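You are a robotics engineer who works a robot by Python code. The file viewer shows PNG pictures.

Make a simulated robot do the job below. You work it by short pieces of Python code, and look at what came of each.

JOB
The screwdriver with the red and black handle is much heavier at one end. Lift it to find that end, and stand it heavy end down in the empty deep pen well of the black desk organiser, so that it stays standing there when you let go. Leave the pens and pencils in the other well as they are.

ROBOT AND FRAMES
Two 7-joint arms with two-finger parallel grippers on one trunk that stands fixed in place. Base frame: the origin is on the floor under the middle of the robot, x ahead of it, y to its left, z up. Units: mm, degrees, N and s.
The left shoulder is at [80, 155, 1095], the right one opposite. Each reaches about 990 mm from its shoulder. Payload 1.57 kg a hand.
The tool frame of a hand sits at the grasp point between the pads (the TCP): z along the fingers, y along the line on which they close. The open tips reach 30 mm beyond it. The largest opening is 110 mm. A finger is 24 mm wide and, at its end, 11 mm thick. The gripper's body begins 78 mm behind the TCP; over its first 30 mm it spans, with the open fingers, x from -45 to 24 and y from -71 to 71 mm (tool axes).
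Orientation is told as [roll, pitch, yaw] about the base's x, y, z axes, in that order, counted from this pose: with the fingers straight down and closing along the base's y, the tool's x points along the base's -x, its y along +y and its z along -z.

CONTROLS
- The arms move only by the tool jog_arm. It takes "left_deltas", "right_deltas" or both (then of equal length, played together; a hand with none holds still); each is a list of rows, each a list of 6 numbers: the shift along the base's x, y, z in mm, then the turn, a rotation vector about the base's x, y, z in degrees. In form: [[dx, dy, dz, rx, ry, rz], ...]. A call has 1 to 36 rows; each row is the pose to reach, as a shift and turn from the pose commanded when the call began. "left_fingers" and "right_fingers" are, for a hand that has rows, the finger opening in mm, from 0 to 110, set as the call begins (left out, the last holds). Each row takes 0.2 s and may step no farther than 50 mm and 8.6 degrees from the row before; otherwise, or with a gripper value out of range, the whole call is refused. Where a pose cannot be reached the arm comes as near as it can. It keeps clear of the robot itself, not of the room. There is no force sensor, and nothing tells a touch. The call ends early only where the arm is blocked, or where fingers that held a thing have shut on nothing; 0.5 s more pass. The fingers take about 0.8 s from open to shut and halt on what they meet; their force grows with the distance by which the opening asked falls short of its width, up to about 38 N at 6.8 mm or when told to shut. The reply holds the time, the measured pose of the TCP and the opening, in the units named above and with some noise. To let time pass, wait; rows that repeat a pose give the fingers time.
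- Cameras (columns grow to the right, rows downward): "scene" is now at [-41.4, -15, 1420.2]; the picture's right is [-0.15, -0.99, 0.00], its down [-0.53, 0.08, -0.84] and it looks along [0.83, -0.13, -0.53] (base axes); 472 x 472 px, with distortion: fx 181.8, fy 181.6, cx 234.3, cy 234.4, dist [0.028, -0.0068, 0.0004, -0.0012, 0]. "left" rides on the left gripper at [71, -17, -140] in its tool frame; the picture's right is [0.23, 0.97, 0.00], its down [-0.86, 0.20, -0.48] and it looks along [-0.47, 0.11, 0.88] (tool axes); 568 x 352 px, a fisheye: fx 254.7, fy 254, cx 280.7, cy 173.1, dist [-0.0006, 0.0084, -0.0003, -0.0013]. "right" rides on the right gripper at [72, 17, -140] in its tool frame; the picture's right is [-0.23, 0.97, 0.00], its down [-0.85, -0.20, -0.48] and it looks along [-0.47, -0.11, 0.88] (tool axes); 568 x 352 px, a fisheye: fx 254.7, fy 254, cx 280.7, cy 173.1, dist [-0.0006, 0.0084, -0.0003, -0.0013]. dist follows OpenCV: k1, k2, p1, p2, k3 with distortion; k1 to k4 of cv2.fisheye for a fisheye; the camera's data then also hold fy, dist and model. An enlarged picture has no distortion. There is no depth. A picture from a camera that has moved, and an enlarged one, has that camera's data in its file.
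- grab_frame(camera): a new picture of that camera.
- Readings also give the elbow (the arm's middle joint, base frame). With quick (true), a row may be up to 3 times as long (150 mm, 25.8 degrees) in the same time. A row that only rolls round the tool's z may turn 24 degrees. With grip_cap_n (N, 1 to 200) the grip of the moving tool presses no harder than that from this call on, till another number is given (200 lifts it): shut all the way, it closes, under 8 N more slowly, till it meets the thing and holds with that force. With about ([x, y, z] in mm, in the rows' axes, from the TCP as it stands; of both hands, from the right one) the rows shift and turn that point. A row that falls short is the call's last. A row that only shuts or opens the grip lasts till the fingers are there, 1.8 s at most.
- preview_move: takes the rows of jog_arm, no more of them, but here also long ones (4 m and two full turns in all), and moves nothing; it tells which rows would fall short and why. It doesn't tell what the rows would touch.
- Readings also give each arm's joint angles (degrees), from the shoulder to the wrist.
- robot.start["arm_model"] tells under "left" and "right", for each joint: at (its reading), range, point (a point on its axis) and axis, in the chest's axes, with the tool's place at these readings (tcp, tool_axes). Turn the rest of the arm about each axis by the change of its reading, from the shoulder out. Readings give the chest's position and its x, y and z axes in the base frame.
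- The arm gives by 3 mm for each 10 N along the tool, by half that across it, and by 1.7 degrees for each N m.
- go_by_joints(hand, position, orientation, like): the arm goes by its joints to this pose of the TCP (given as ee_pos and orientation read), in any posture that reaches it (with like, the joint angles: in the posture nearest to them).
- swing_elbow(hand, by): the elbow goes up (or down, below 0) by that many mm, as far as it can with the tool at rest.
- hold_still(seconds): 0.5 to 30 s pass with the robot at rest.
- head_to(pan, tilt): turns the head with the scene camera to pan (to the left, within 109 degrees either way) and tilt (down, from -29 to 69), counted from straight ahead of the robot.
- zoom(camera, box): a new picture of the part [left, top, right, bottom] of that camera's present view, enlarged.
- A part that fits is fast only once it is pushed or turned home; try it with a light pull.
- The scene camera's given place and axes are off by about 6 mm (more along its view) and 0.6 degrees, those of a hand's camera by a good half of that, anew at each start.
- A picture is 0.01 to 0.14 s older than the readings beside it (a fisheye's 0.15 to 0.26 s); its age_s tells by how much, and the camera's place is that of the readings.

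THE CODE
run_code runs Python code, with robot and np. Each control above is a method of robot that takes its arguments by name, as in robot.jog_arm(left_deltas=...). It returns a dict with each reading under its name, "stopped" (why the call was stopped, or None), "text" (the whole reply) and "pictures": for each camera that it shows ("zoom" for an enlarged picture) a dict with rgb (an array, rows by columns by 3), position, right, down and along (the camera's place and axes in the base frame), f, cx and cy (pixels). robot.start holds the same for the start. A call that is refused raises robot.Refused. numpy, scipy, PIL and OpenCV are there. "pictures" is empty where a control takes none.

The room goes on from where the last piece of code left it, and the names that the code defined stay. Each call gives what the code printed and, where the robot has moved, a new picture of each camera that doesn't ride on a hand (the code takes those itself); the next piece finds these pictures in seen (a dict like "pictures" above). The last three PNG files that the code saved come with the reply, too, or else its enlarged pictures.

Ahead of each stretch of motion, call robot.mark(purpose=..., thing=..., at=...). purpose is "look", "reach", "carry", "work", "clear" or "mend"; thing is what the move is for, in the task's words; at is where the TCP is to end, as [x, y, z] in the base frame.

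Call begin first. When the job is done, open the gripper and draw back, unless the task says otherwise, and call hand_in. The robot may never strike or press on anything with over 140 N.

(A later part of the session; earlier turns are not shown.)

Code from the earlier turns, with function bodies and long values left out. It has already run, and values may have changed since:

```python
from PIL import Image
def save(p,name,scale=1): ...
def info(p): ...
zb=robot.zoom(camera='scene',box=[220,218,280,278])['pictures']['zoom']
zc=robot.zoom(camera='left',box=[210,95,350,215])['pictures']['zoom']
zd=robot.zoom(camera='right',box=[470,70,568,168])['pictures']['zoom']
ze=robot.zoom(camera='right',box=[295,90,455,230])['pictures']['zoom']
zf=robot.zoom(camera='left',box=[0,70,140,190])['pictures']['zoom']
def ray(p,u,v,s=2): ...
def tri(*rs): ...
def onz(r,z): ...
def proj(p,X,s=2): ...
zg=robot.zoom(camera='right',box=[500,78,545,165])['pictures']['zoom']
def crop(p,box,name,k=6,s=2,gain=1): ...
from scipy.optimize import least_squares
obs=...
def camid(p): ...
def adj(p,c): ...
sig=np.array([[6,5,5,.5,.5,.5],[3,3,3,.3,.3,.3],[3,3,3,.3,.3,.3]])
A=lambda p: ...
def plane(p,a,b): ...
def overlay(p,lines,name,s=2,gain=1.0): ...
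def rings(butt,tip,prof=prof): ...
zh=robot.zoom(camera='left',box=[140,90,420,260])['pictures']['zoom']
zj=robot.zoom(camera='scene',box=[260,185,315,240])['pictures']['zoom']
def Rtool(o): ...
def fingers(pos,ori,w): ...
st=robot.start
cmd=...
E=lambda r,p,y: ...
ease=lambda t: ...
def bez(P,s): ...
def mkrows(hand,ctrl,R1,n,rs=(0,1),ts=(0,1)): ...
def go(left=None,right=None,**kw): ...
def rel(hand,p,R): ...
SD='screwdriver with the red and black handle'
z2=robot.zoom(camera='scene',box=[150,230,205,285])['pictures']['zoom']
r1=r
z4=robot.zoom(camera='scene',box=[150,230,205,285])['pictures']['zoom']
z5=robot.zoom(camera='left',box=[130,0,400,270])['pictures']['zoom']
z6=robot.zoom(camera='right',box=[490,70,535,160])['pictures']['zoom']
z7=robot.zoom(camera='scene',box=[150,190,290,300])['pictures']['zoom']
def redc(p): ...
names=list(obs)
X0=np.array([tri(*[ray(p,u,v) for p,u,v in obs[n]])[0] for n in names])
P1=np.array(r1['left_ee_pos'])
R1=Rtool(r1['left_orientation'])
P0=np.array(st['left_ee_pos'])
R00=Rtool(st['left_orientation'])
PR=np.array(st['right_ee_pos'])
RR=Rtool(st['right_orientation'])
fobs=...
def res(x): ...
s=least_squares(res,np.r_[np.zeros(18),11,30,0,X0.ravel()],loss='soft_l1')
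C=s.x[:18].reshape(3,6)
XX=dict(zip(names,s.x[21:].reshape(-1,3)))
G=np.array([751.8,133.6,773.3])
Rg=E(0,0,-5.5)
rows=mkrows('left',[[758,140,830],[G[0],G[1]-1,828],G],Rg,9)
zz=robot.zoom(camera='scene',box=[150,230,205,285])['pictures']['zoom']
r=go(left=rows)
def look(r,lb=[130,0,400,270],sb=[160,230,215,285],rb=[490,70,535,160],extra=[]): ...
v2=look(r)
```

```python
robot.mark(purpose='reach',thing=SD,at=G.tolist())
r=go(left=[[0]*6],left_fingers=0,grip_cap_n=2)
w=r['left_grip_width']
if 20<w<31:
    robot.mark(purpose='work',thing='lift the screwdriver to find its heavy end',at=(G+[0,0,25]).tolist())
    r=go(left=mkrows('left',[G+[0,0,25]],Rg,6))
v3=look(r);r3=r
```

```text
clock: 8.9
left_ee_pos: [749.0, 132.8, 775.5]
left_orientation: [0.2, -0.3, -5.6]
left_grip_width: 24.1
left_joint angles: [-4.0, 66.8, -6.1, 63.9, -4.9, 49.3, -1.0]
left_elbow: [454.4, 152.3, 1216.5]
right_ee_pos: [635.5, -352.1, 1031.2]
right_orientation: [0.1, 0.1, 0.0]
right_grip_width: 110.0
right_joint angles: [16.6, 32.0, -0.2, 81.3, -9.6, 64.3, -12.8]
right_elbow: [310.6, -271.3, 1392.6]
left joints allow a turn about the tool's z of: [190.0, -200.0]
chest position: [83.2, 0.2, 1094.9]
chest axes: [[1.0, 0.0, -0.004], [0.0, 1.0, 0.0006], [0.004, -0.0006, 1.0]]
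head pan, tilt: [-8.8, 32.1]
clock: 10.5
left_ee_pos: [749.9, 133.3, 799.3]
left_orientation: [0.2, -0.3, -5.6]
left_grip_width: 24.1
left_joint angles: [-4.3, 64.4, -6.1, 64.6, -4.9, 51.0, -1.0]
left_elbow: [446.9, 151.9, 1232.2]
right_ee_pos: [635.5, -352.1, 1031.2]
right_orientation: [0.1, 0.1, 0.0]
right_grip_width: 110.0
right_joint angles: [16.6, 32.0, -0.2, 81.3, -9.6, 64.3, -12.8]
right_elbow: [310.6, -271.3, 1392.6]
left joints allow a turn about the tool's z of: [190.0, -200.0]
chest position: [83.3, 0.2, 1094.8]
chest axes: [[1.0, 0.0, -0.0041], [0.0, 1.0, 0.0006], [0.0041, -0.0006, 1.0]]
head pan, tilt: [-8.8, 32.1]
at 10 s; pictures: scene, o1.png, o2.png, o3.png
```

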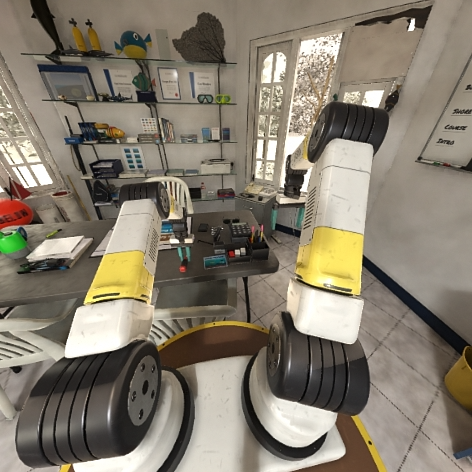

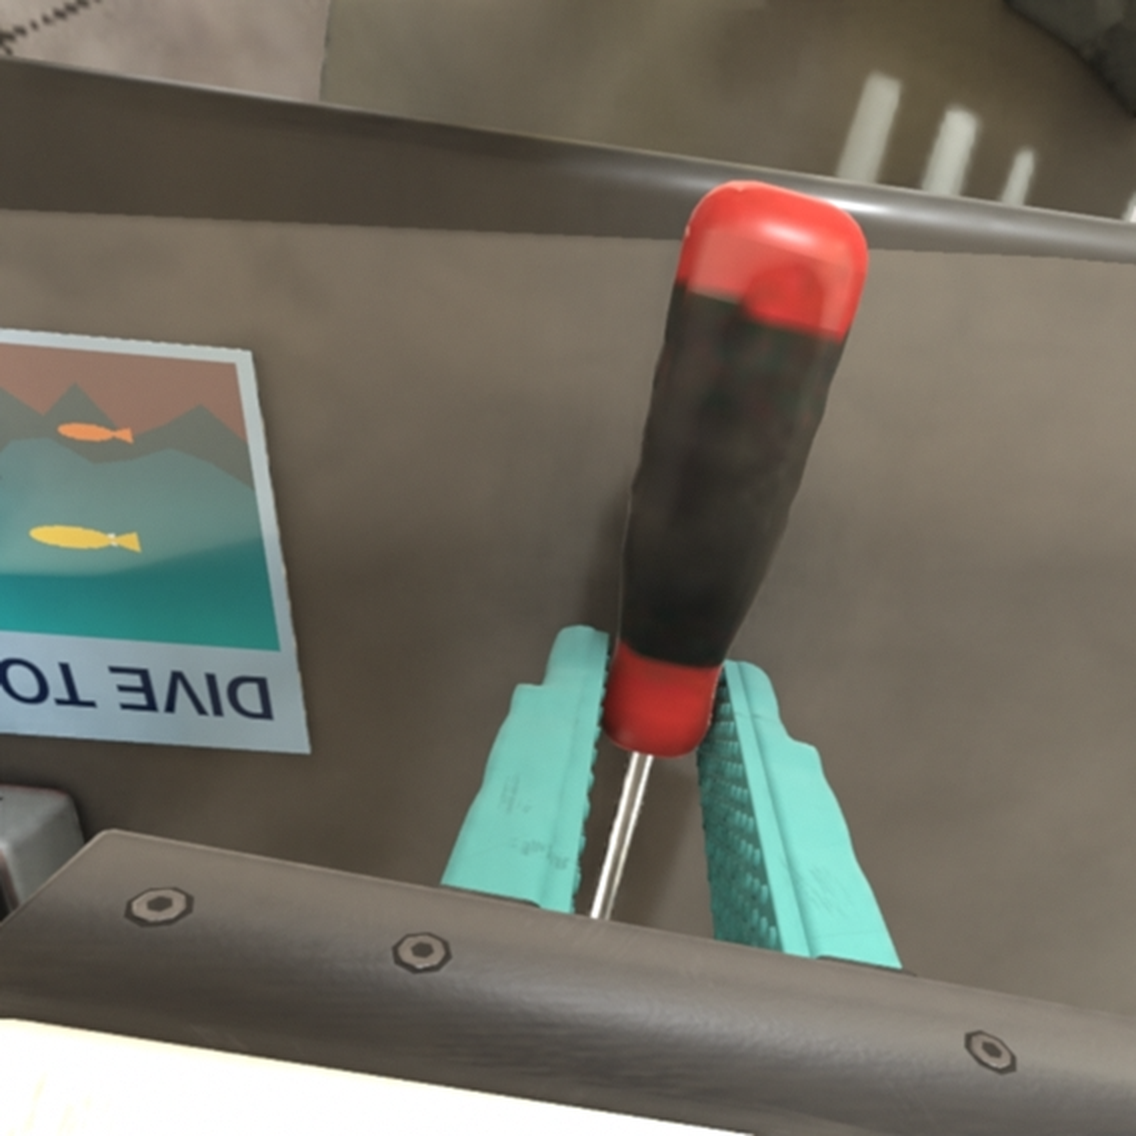

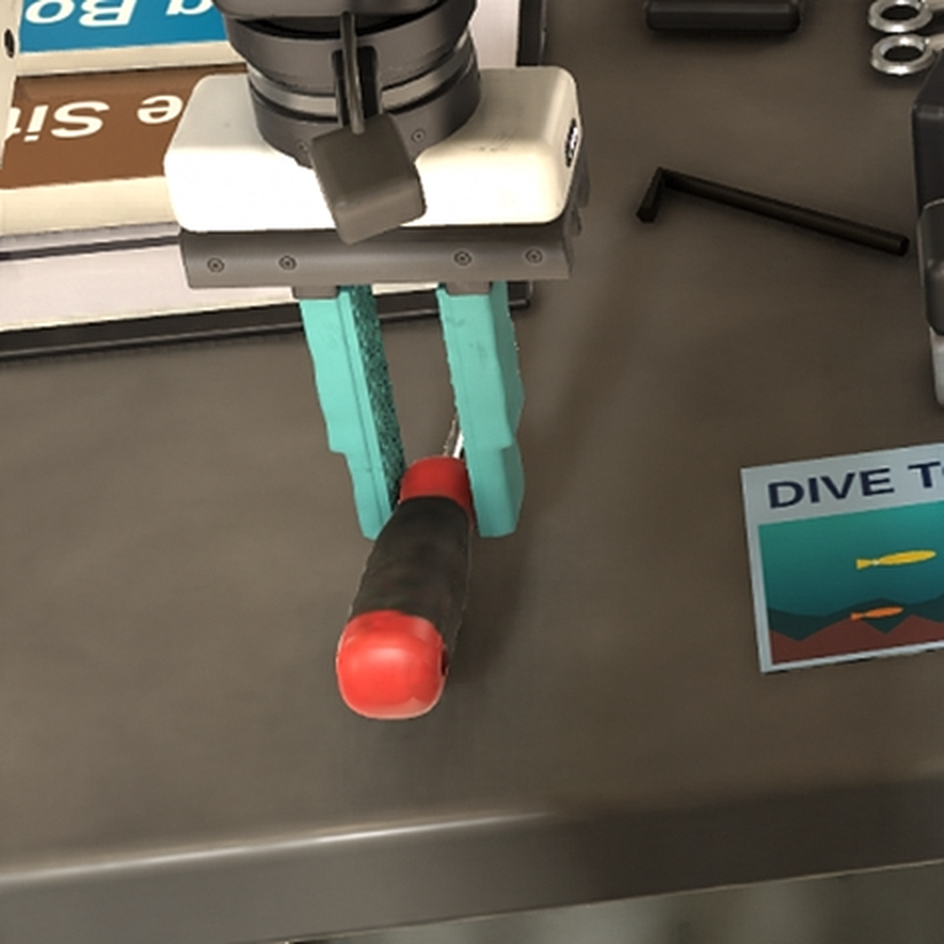

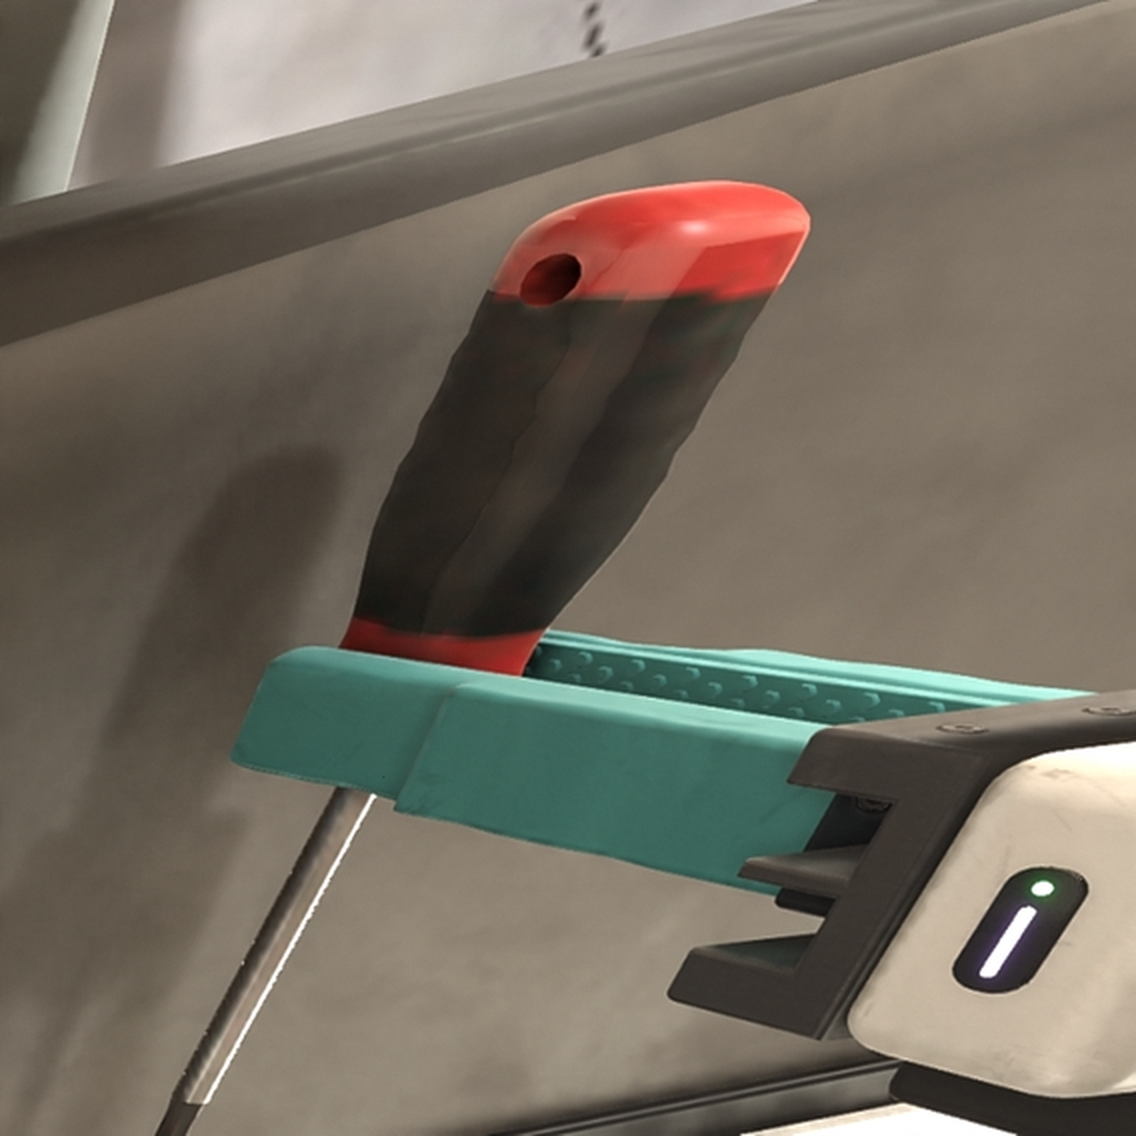

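```python
import cv2
def gray(p): return cv2.cvtColor(np.asarray(p['rgb']).astype(np.uint8),cv2.COLOR_RGB2GRAY).astype(np.float32)
def shift(p,q,box,s=2):
    x0,y0,x1,y1=[int(b/s) for b in box]; T=gray(p)[y0:y1,x0:x1]; I=gray(q)
    m=cv2.matchTemplate(I,T,cv2.TM_CCOEFF_NORMED); _,c,_,(x,y)=cv2.minMaxLoc(m)
    W=np.array([[1,0,x],[0,1,y]],np.float32)
    try: c,W=cv2.findTransformECC(T,I,W,cv2.MOTION_TRANSLATION)
    except Exception as e: pass
    return round(float((W[0,2]-x0)*s),2),round(float((W[1,2]-y0)*s),2),round(c,3)
RB=[495,68,545,168]
a0=robot.zoom(camera='right',box=RB)['pictures']['zoom']
robot.hold_still(seconds=2)
v4=look(r,rb=RB)
print('left cam butt',shift(v3[0],v4[0],[660,160,890,360]))
save(a0,'o2.png',2)
def tool(r,X): return Rtool(r['left_orientation']).T@(np.array(X)-np.array(r['left_ee_pos']))
print(redc(a0),redc(v4[2]))
b3=tri(ray(adj(v3[0],C[1]),775,246),ray(adj(v3[1],C[0]),390,668),ray(adj(v3[2],C[2]),666,231));print(b3,tool(r3,b3[0]))
print(Rtool([0,0,-5.3]).T@(np.array([662.9,141.2,760.9])-[750.4,133.5,774.1]))
```

```text
left cam butt (-0.03, -0.16, 0.997)
(array([244.6, 161.2]), np.int64(4031)) (array([245.8, 162.3]), np.int64(4076))
(array([663.1, 139.9, 785.3]), [0.1, 0.5, 0.5]) [87.1 -2.  13.6]
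[87.8 -0.4 13.2]
at 12 s; pictures: scene, o1.png, o3.png, o2.png
```

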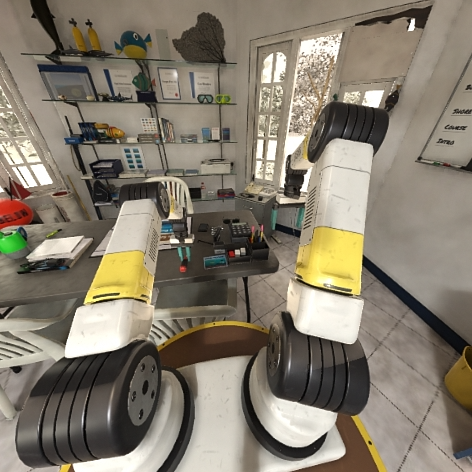

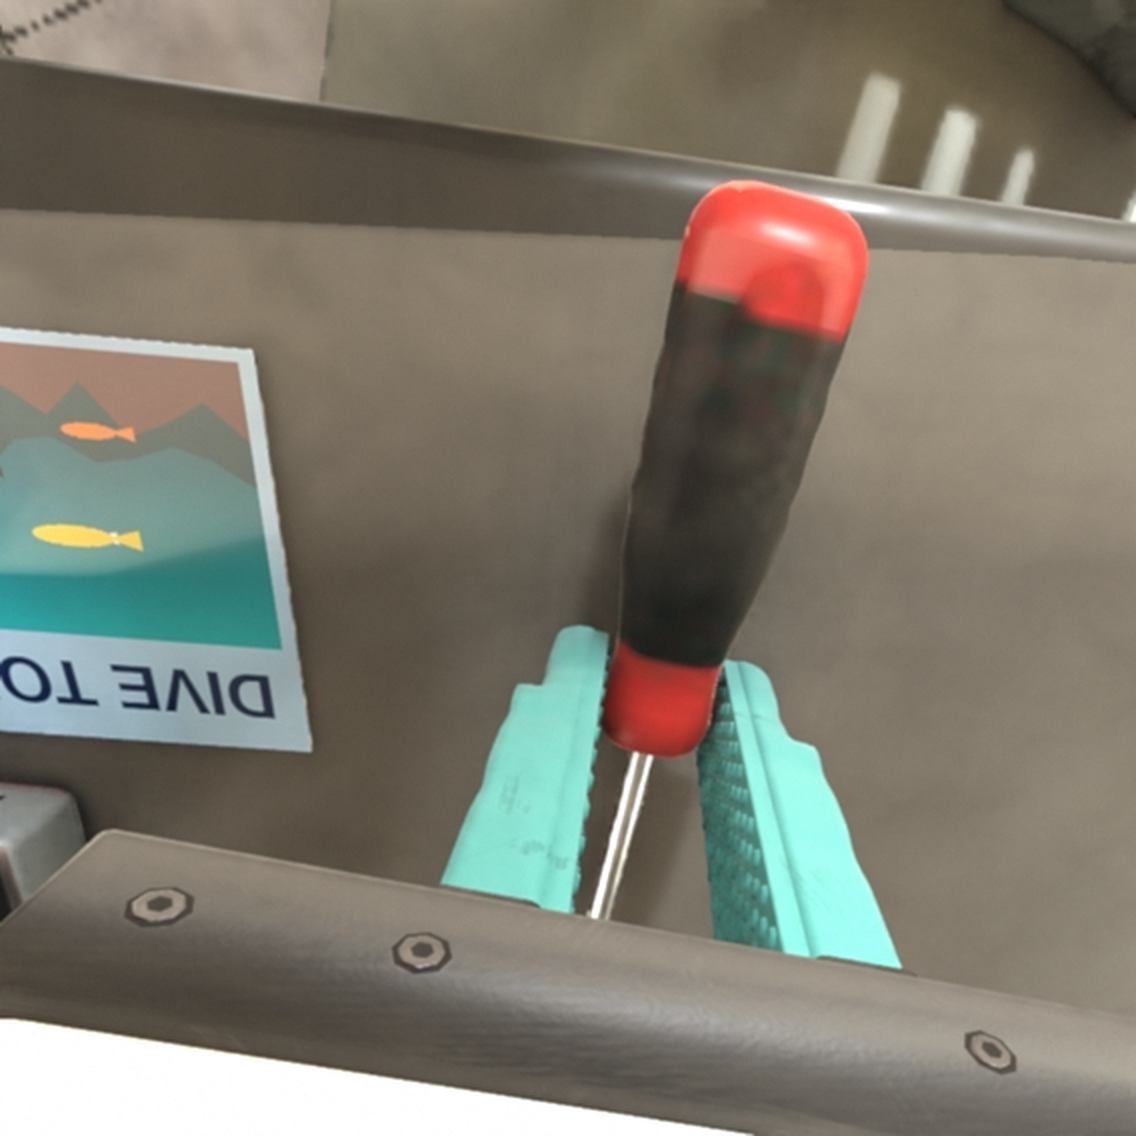

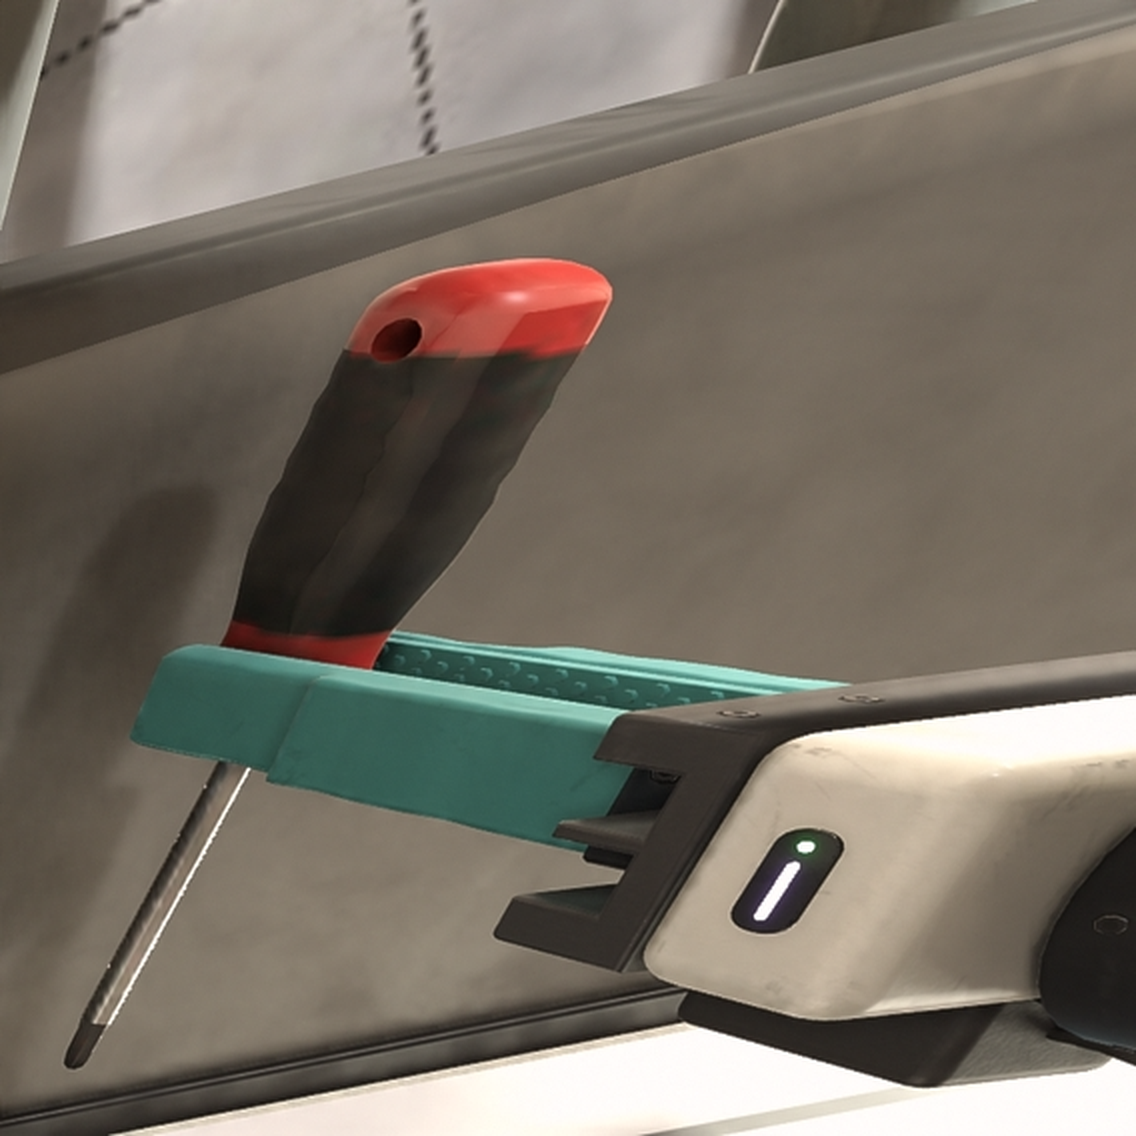

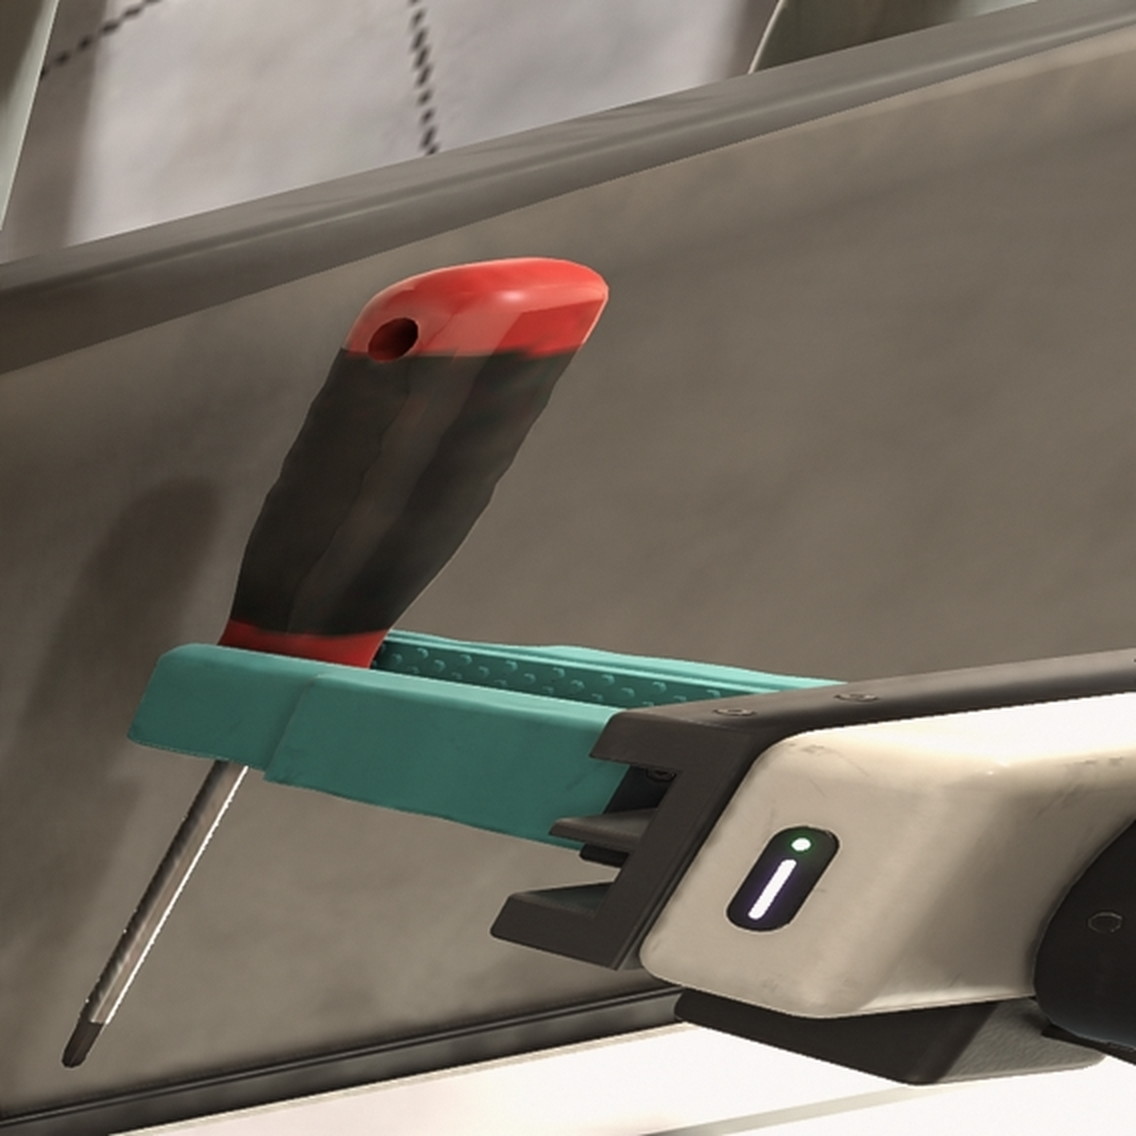

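```python
robot.mark(purpose='work',thing='lift the screwdriver to find its heavy end',at=cmd['left'][0].tolist())
r=go(left=[[0]*6]*3,left_fingers=0,grip_cap_n=1)
v5=look(r,rb=RB)
print('left cam butt',shift(v4[0],v5[0],[660,160,890,360]))
for nm,b in (('butt',[340,250,620,380]),('tip',[50,990,140,1080]),('finger',[120,630,400,790])): print(nm,shift(v4[2],v5[2],b))
```

```text
clock: 13.3
left_ee_pos: [749.5, 133.0, 800.0]
left_orientation: [0.2, -0.3, -5.6]
left_grip_width: 24.1
left_joint angles: [-4.4, 64.3, -6.2, 64.8, -4.9, 51.0, -0.9]
left_elbow: [449.7, 150.7, 1230.9]
right_ee_pos: [635.5, -352.1, 1031.2]
right_orientation: [0.1, 0.1, 0.0]
right_grip_width: 110.0
right_joint angles: [16.6, 31.9, -0.2, 81.3, -9.6, 64.3, -12.8]
right_elbow: [310.6, -271.3, 1392.6]
left joints allow a turn about the tool's z of: [190.0, -200.0]
chest position: [83.3, 0.2, 1094.8]
chest axes: [[1.0, 0.0, -0.0041], [0.0, 1.0, 0.0006], [0.0041, -0.0006, 1.0]]
head pan, tilt: [-8.8, 32.1]
left cam butt (-0.24, 2.94, 0.981)
butt (1.66, -3.86, 0.998)
tip (0.29, -2.32, 0.994)
finger (0.96, -3.31, 0.996)
at 13 s; pictures: scene, o1.png, o2.png, o3.png
```

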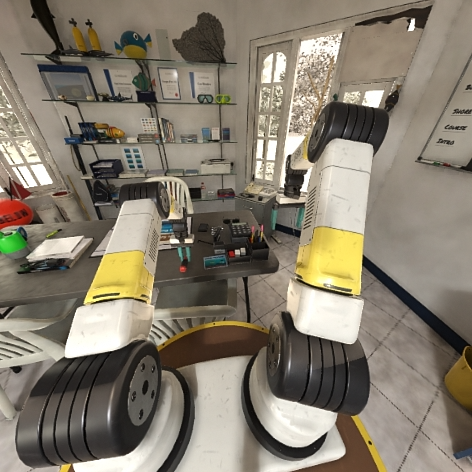

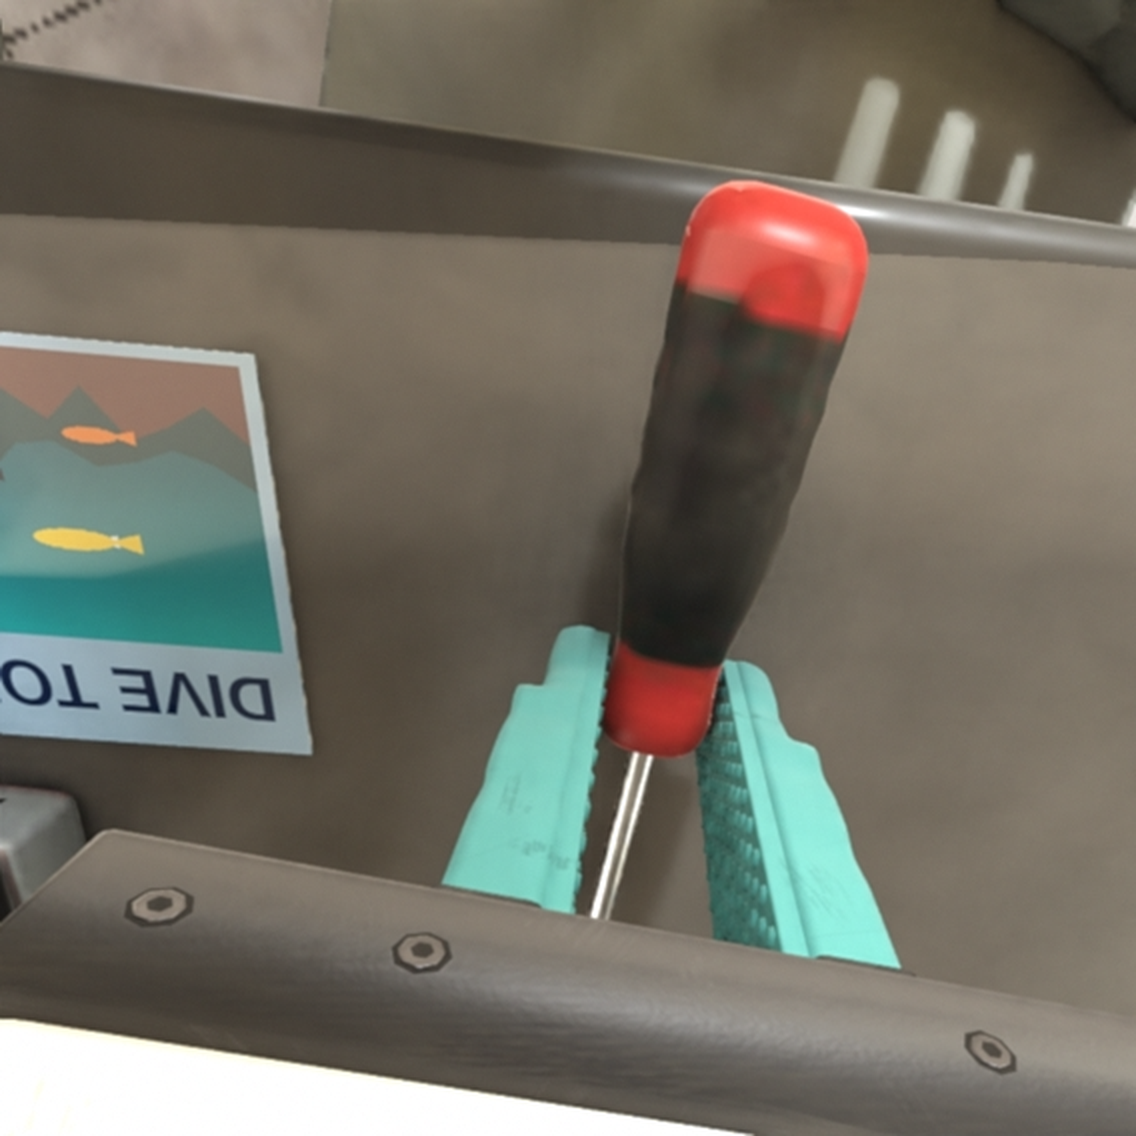

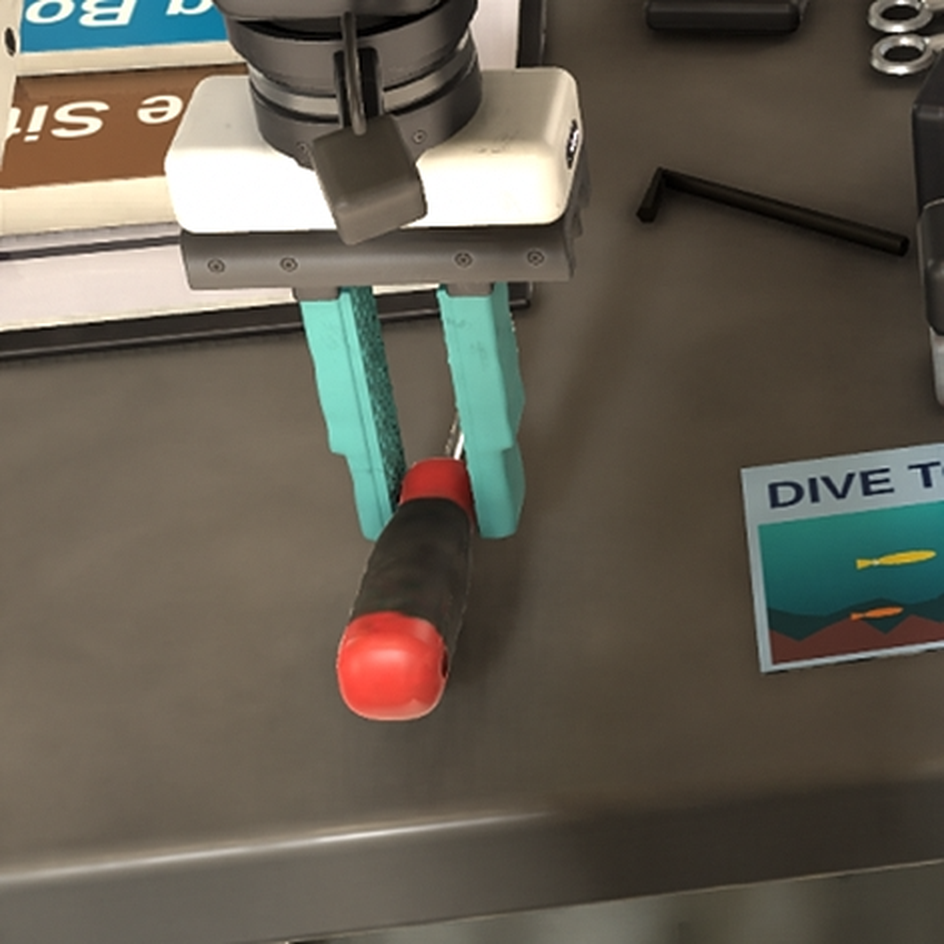

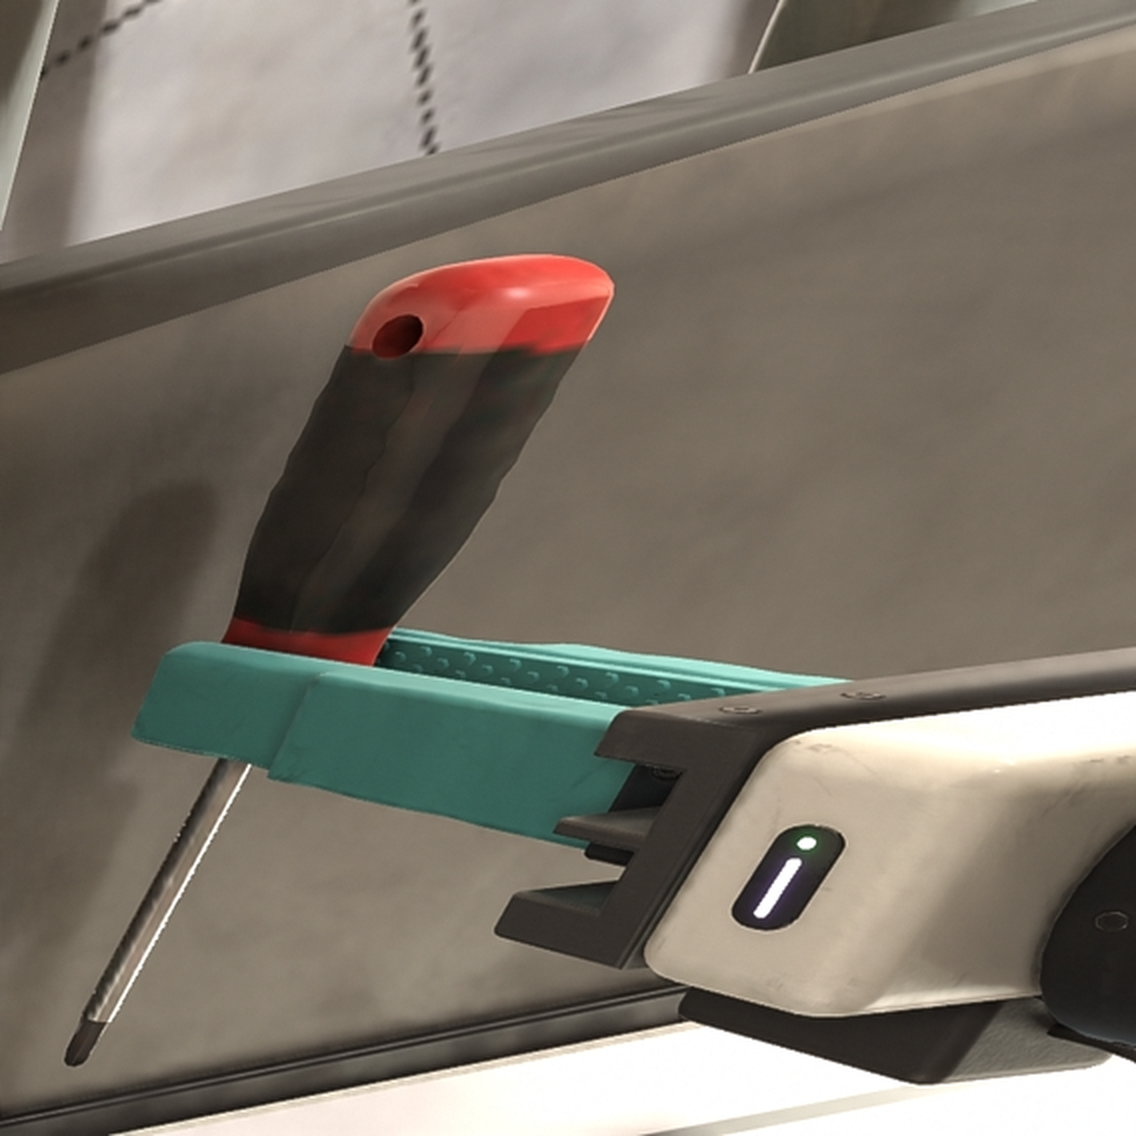

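```python
print('tip',tri(ray(A(zc),439,979),ray(A(zg),189,1048)),'shadow',tri(ray(A(zc),430,995),ray(A(zg),155,1070)))
def redsoft(p,box):
    a=np.asarray(p['rgb']).astype(float)+1; x0,y0,x1,y1=[b//2 for b in box]; a=a[y0:y1,x0:x1]
    m=np.clip(((a[...,0]-a[...,1])-30)/30,0,1); yy,xx=np.mgrid[y0:y1,x0:x1]
    return np.round([(m*xx).sum()/m.sum()*2,(m*yy).sum()/m.sum()*2,m.sum()],2).tolist()
for v in(v2,v3,v4,v5): print(redsoft(v[0],[650,150,920,380]),redsoft(v[0],[590,620,750,780]))
def enh(p,box,k=6):
    a=np.asarray(p['rgb']).astype(float);x0,y0,x1,y1=[b//2 for b in box];a=a[y0:y1,x0:x1];m=np.median(a)
    a=np.clip((a-m)*4+128,0,255).astype(np.uint8);return Image.fromarray(a).resize((a.shape[1]*k,a.shape[0]*k),Image.BICUBIC)
ims=[enh(zg,[100,760,340,1130],4),enh(z6,[0,760,240,1130],4),enh(v2[2],[0,760,240,1130],4)]
W=Image.new('RGB',(sum(i.width for i in ims),ims[0].height));x=0
for i in ims: W.paste(i,(x,0));x+=i.width
W.save('o1.png')
```

```text
tip (array([882. , 199.6, 745.8]), [0.1, 0.1]) shadow (array([890.9, 198.7, 741.2]), [0.0, 0.0])
[799.24, 250.13, 5580.3] [664.56, 701.4, 2548.5]
[776.8, 255.94, 5580.27] [658.37, 704.27, 2262.6]
[776.44, 256.58, 5561.43] [658.06, 704.14, 2319.23]
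[776.69, 256.0, 5583.17] [658.3, 704.21, 2274.97]
at 13 s; pictures: o1.png
```

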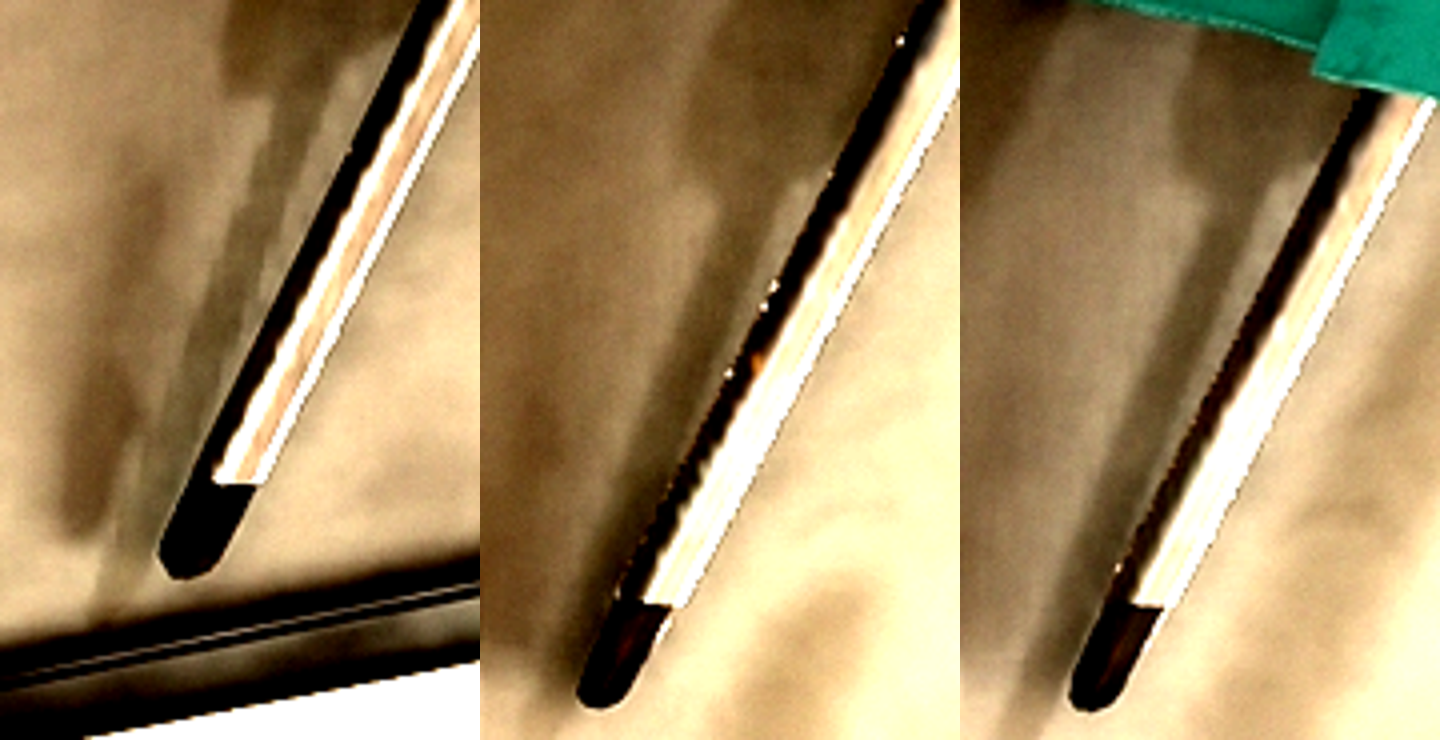

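```python
T=G+[0,0,6.5]
robot.mark(purpose='work',thing='lift the screwdriver to find its heavy end',at=T.tolist())
r=go(left=mkrows('left',[T],Rg,4))
v6=look(r,rb=RB)
r=go(left=[[0]*6]*2,left_fingers=24.05)
v7=look(r,rb=RB)
for v in(v6,v7): print(redsoft(v[0],[650,150,920,380]),redsoft(v[0],[590,620,750,780]))
Image.fromarray(np.hstack([v6[2]['rgb'],v7[2]['rgb']]).astype(np.uint8)).save('o3.png')
```

```text
clock: 14.4
left_ee_pos: [751.0, 133.2, 780.2]
left_orientation: [0.2, -0.3, -5.6]
left_grip_width: 24.1
left_joint angles: [-4.1, 66.3, -6.1, 63.9, -4.9, 49.8, -1.0]
left_elbow: [451.9, 152.3, 1217.6]
right_ee_pos: [635.5, -352.1, 1031.2]
right_orientation: [0.1, 0.1, 0.0]
right_grip_width: 110.0
right_joint angles: [16.6, 31.9, -0.2, 81.3, -9.6, 64.3, -12.8]
right_elbow: [310.6, -271.3, 1392.6]
left joints allow a turn about the tool's z of: [190.0, -200.0]
chest position: [83.4, -0.4, 1094.8]
chest axes: [[1.0, 0.0, -0.0042], [0.0, 1.0, 0.0006], [0.0042, -0.0006, 1.0]]
head pan, tilt: [-8.8, 32.1]
clock: 15.5
left_ee_pos: [751.2, 133.0, 780.6]
left_orientation: [-0.1, 0.0, -5.7]
left_grip_width: 38.4
left_joint angles: [-3.7, 66.3, -5.8, 63.6, -4.7, 50.2, -1.3]
left_elbow: [453.9, 154.2, 1218.4]
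right_ee_pos: [635.5, -352.1, 1031.2]
right_orientation: [0.1, 0.1, 0.0]
right_grip_width: 110.0
right_joint angles: [16.6, 31.9, -0.2, 81.3, -9.6, 64.3, -12.8]
right_elbow: [310.6, -271.3, 1392.6]
left joints allow a turn about the tool's z of: [190.0, -200.0]
chest position: [83.3, -0.5, 1094.8]
chest axes: [[1.0, 0.0, -0.0041], [0.0, 1.0, 0.0006], [0.0041, -0.0006, 1.0]]
head pan, tilt: [-8.8, 32.1]
[776.72, 256.2, 5596.37] [658.07, 704.3, 2317.23]
[780.64, 255.32, 5068.23] [662.34, 689.37, 2317.03]
at 16 s; pictures: scene, o1.png, o2.png, o3.png
```

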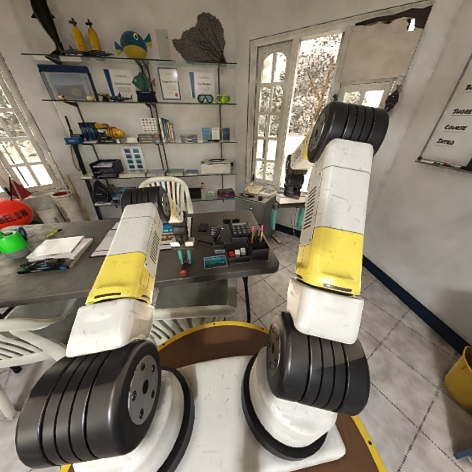

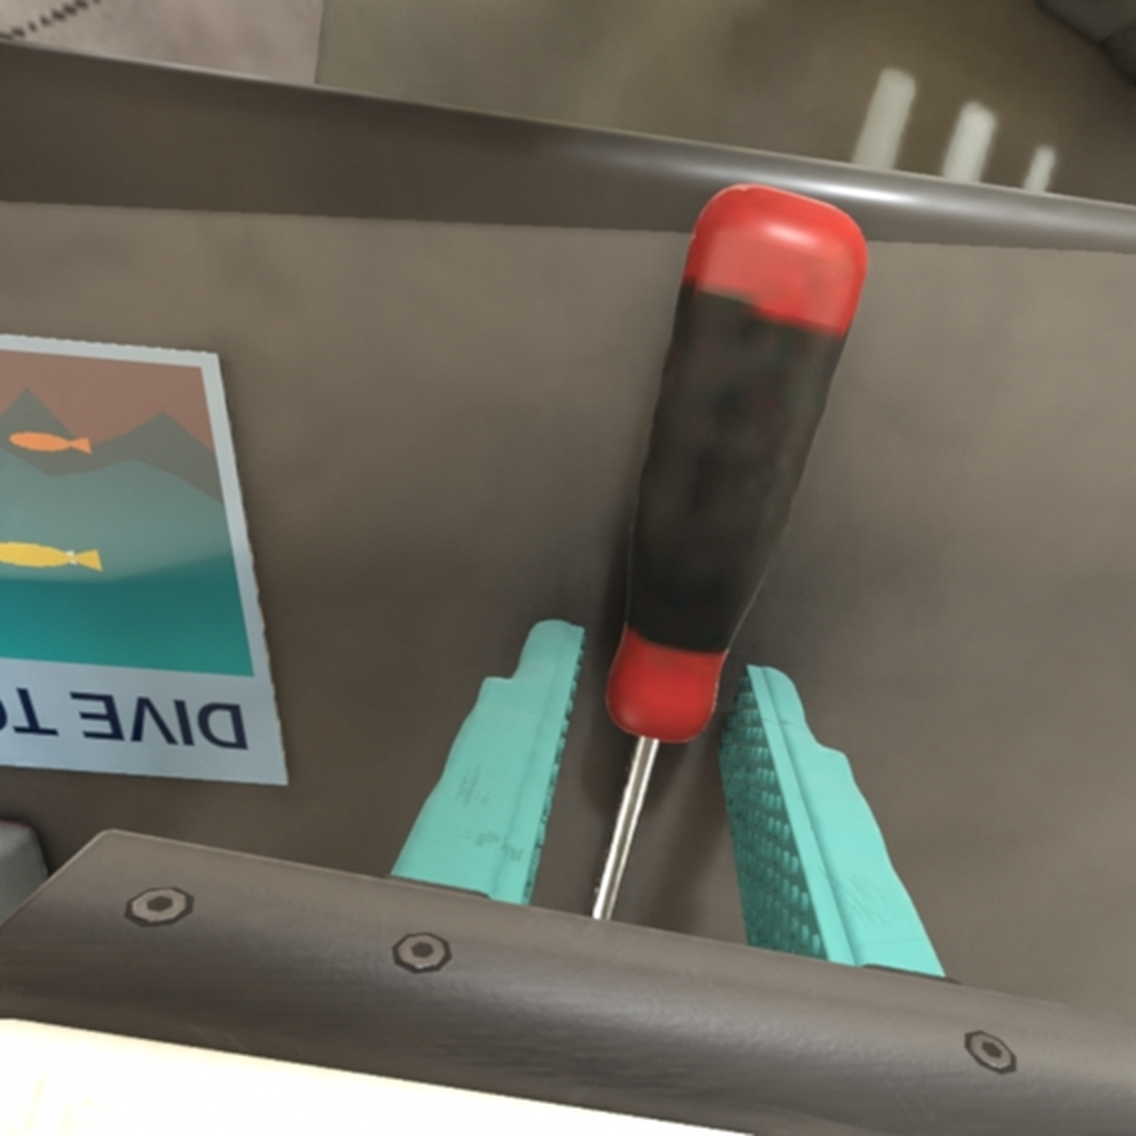

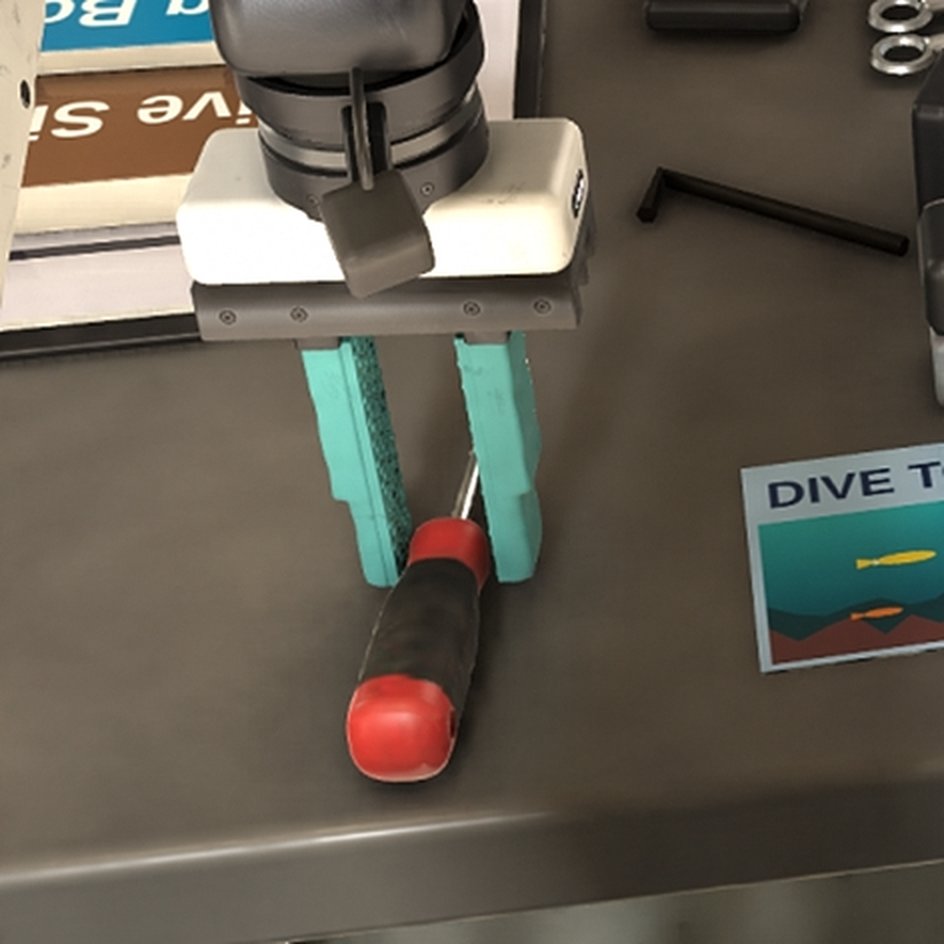

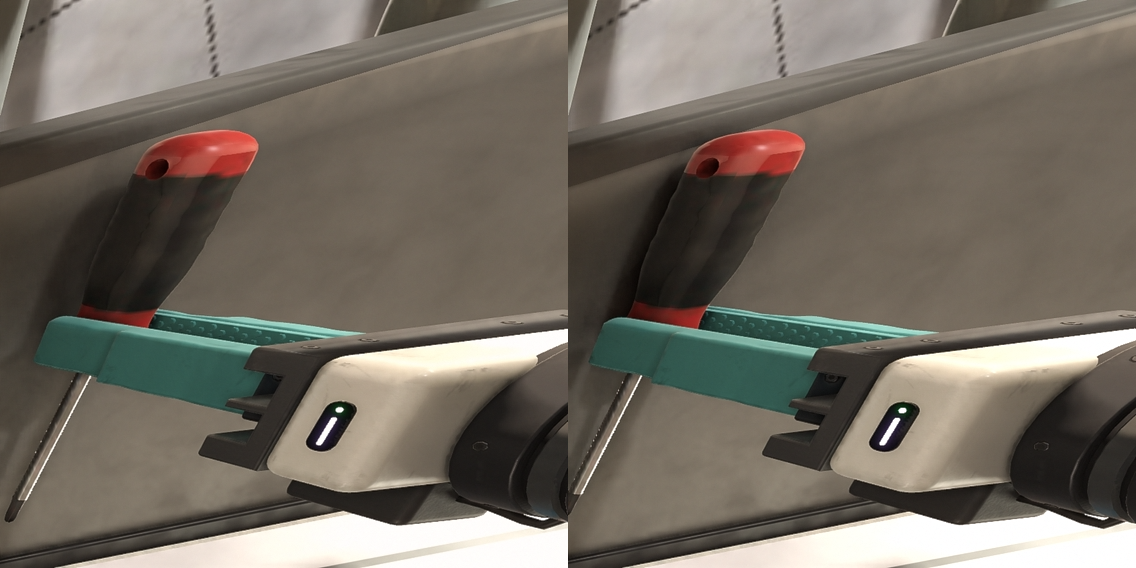

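```python
g=robot.grab_frame(camera='left'); print(g['text'])
v8=look(r,rb=[488,68,535,165])
print(shift(v7[0],v8[0],[480,610,590,700]),shift(v7[0],v8[0],[730,655,850,760]))
# true camera turn between held (v6) and free (v7), from the far background
for b in ([800,40,1080,190],[100,0,330,60],[0,330,260,560]): print(b,shift(v6[0],v7[0],b))
print(info(v6[0]),info(v7[0]),info(v8[0]),sep='\n')
```

```text
taken
(7.4, 1.62, 0.994) (-6.97, -1.16, 0.995)
[800, 40, 1080, 190] (8.79, -1.09, 0.993)
[100, 0, 330, 60] (7.12, -1.7, 0.968)
[0, 330, 260, 560] (0.94, 0.02, 0.998)
{'position': [677.5, 123.9, 920.9], 'right': [-0.1299, 0.9915, 0.0038], 'down': [0.869, 0.112, 0.4821], 'along': [0.4776, 0.066, -0.8762], 'f': 395.5, 'cx': 325.6, 'cy': 380.6, 'age_s': 0.245}
{'position': [678.3, 124.6, 921.7], 'right': [-0.1318, 0.9913, -0.0024], 'down': [0.8712, 0.117, 0.4769], 'along': [0.473, 0.0607, -0.8789], 'f': 395.5, 'cx': 325.6, 'cy': 380.6, 'age_s': 0.243}
{'position': [678.2, 124.5, 921.3], 'right': [-0.1317, 0.9913, -0.0018], 'down': [0.8719, 0.1167, 0.4757], 'along': [0.4718, 0.061, -0.8796], 'f': 395.5, 'cx': 325.6, 'cy': 380.6, 'age_s': 0.243}
at 16 s; pictures: o1.png, o2.png, o3.png
```

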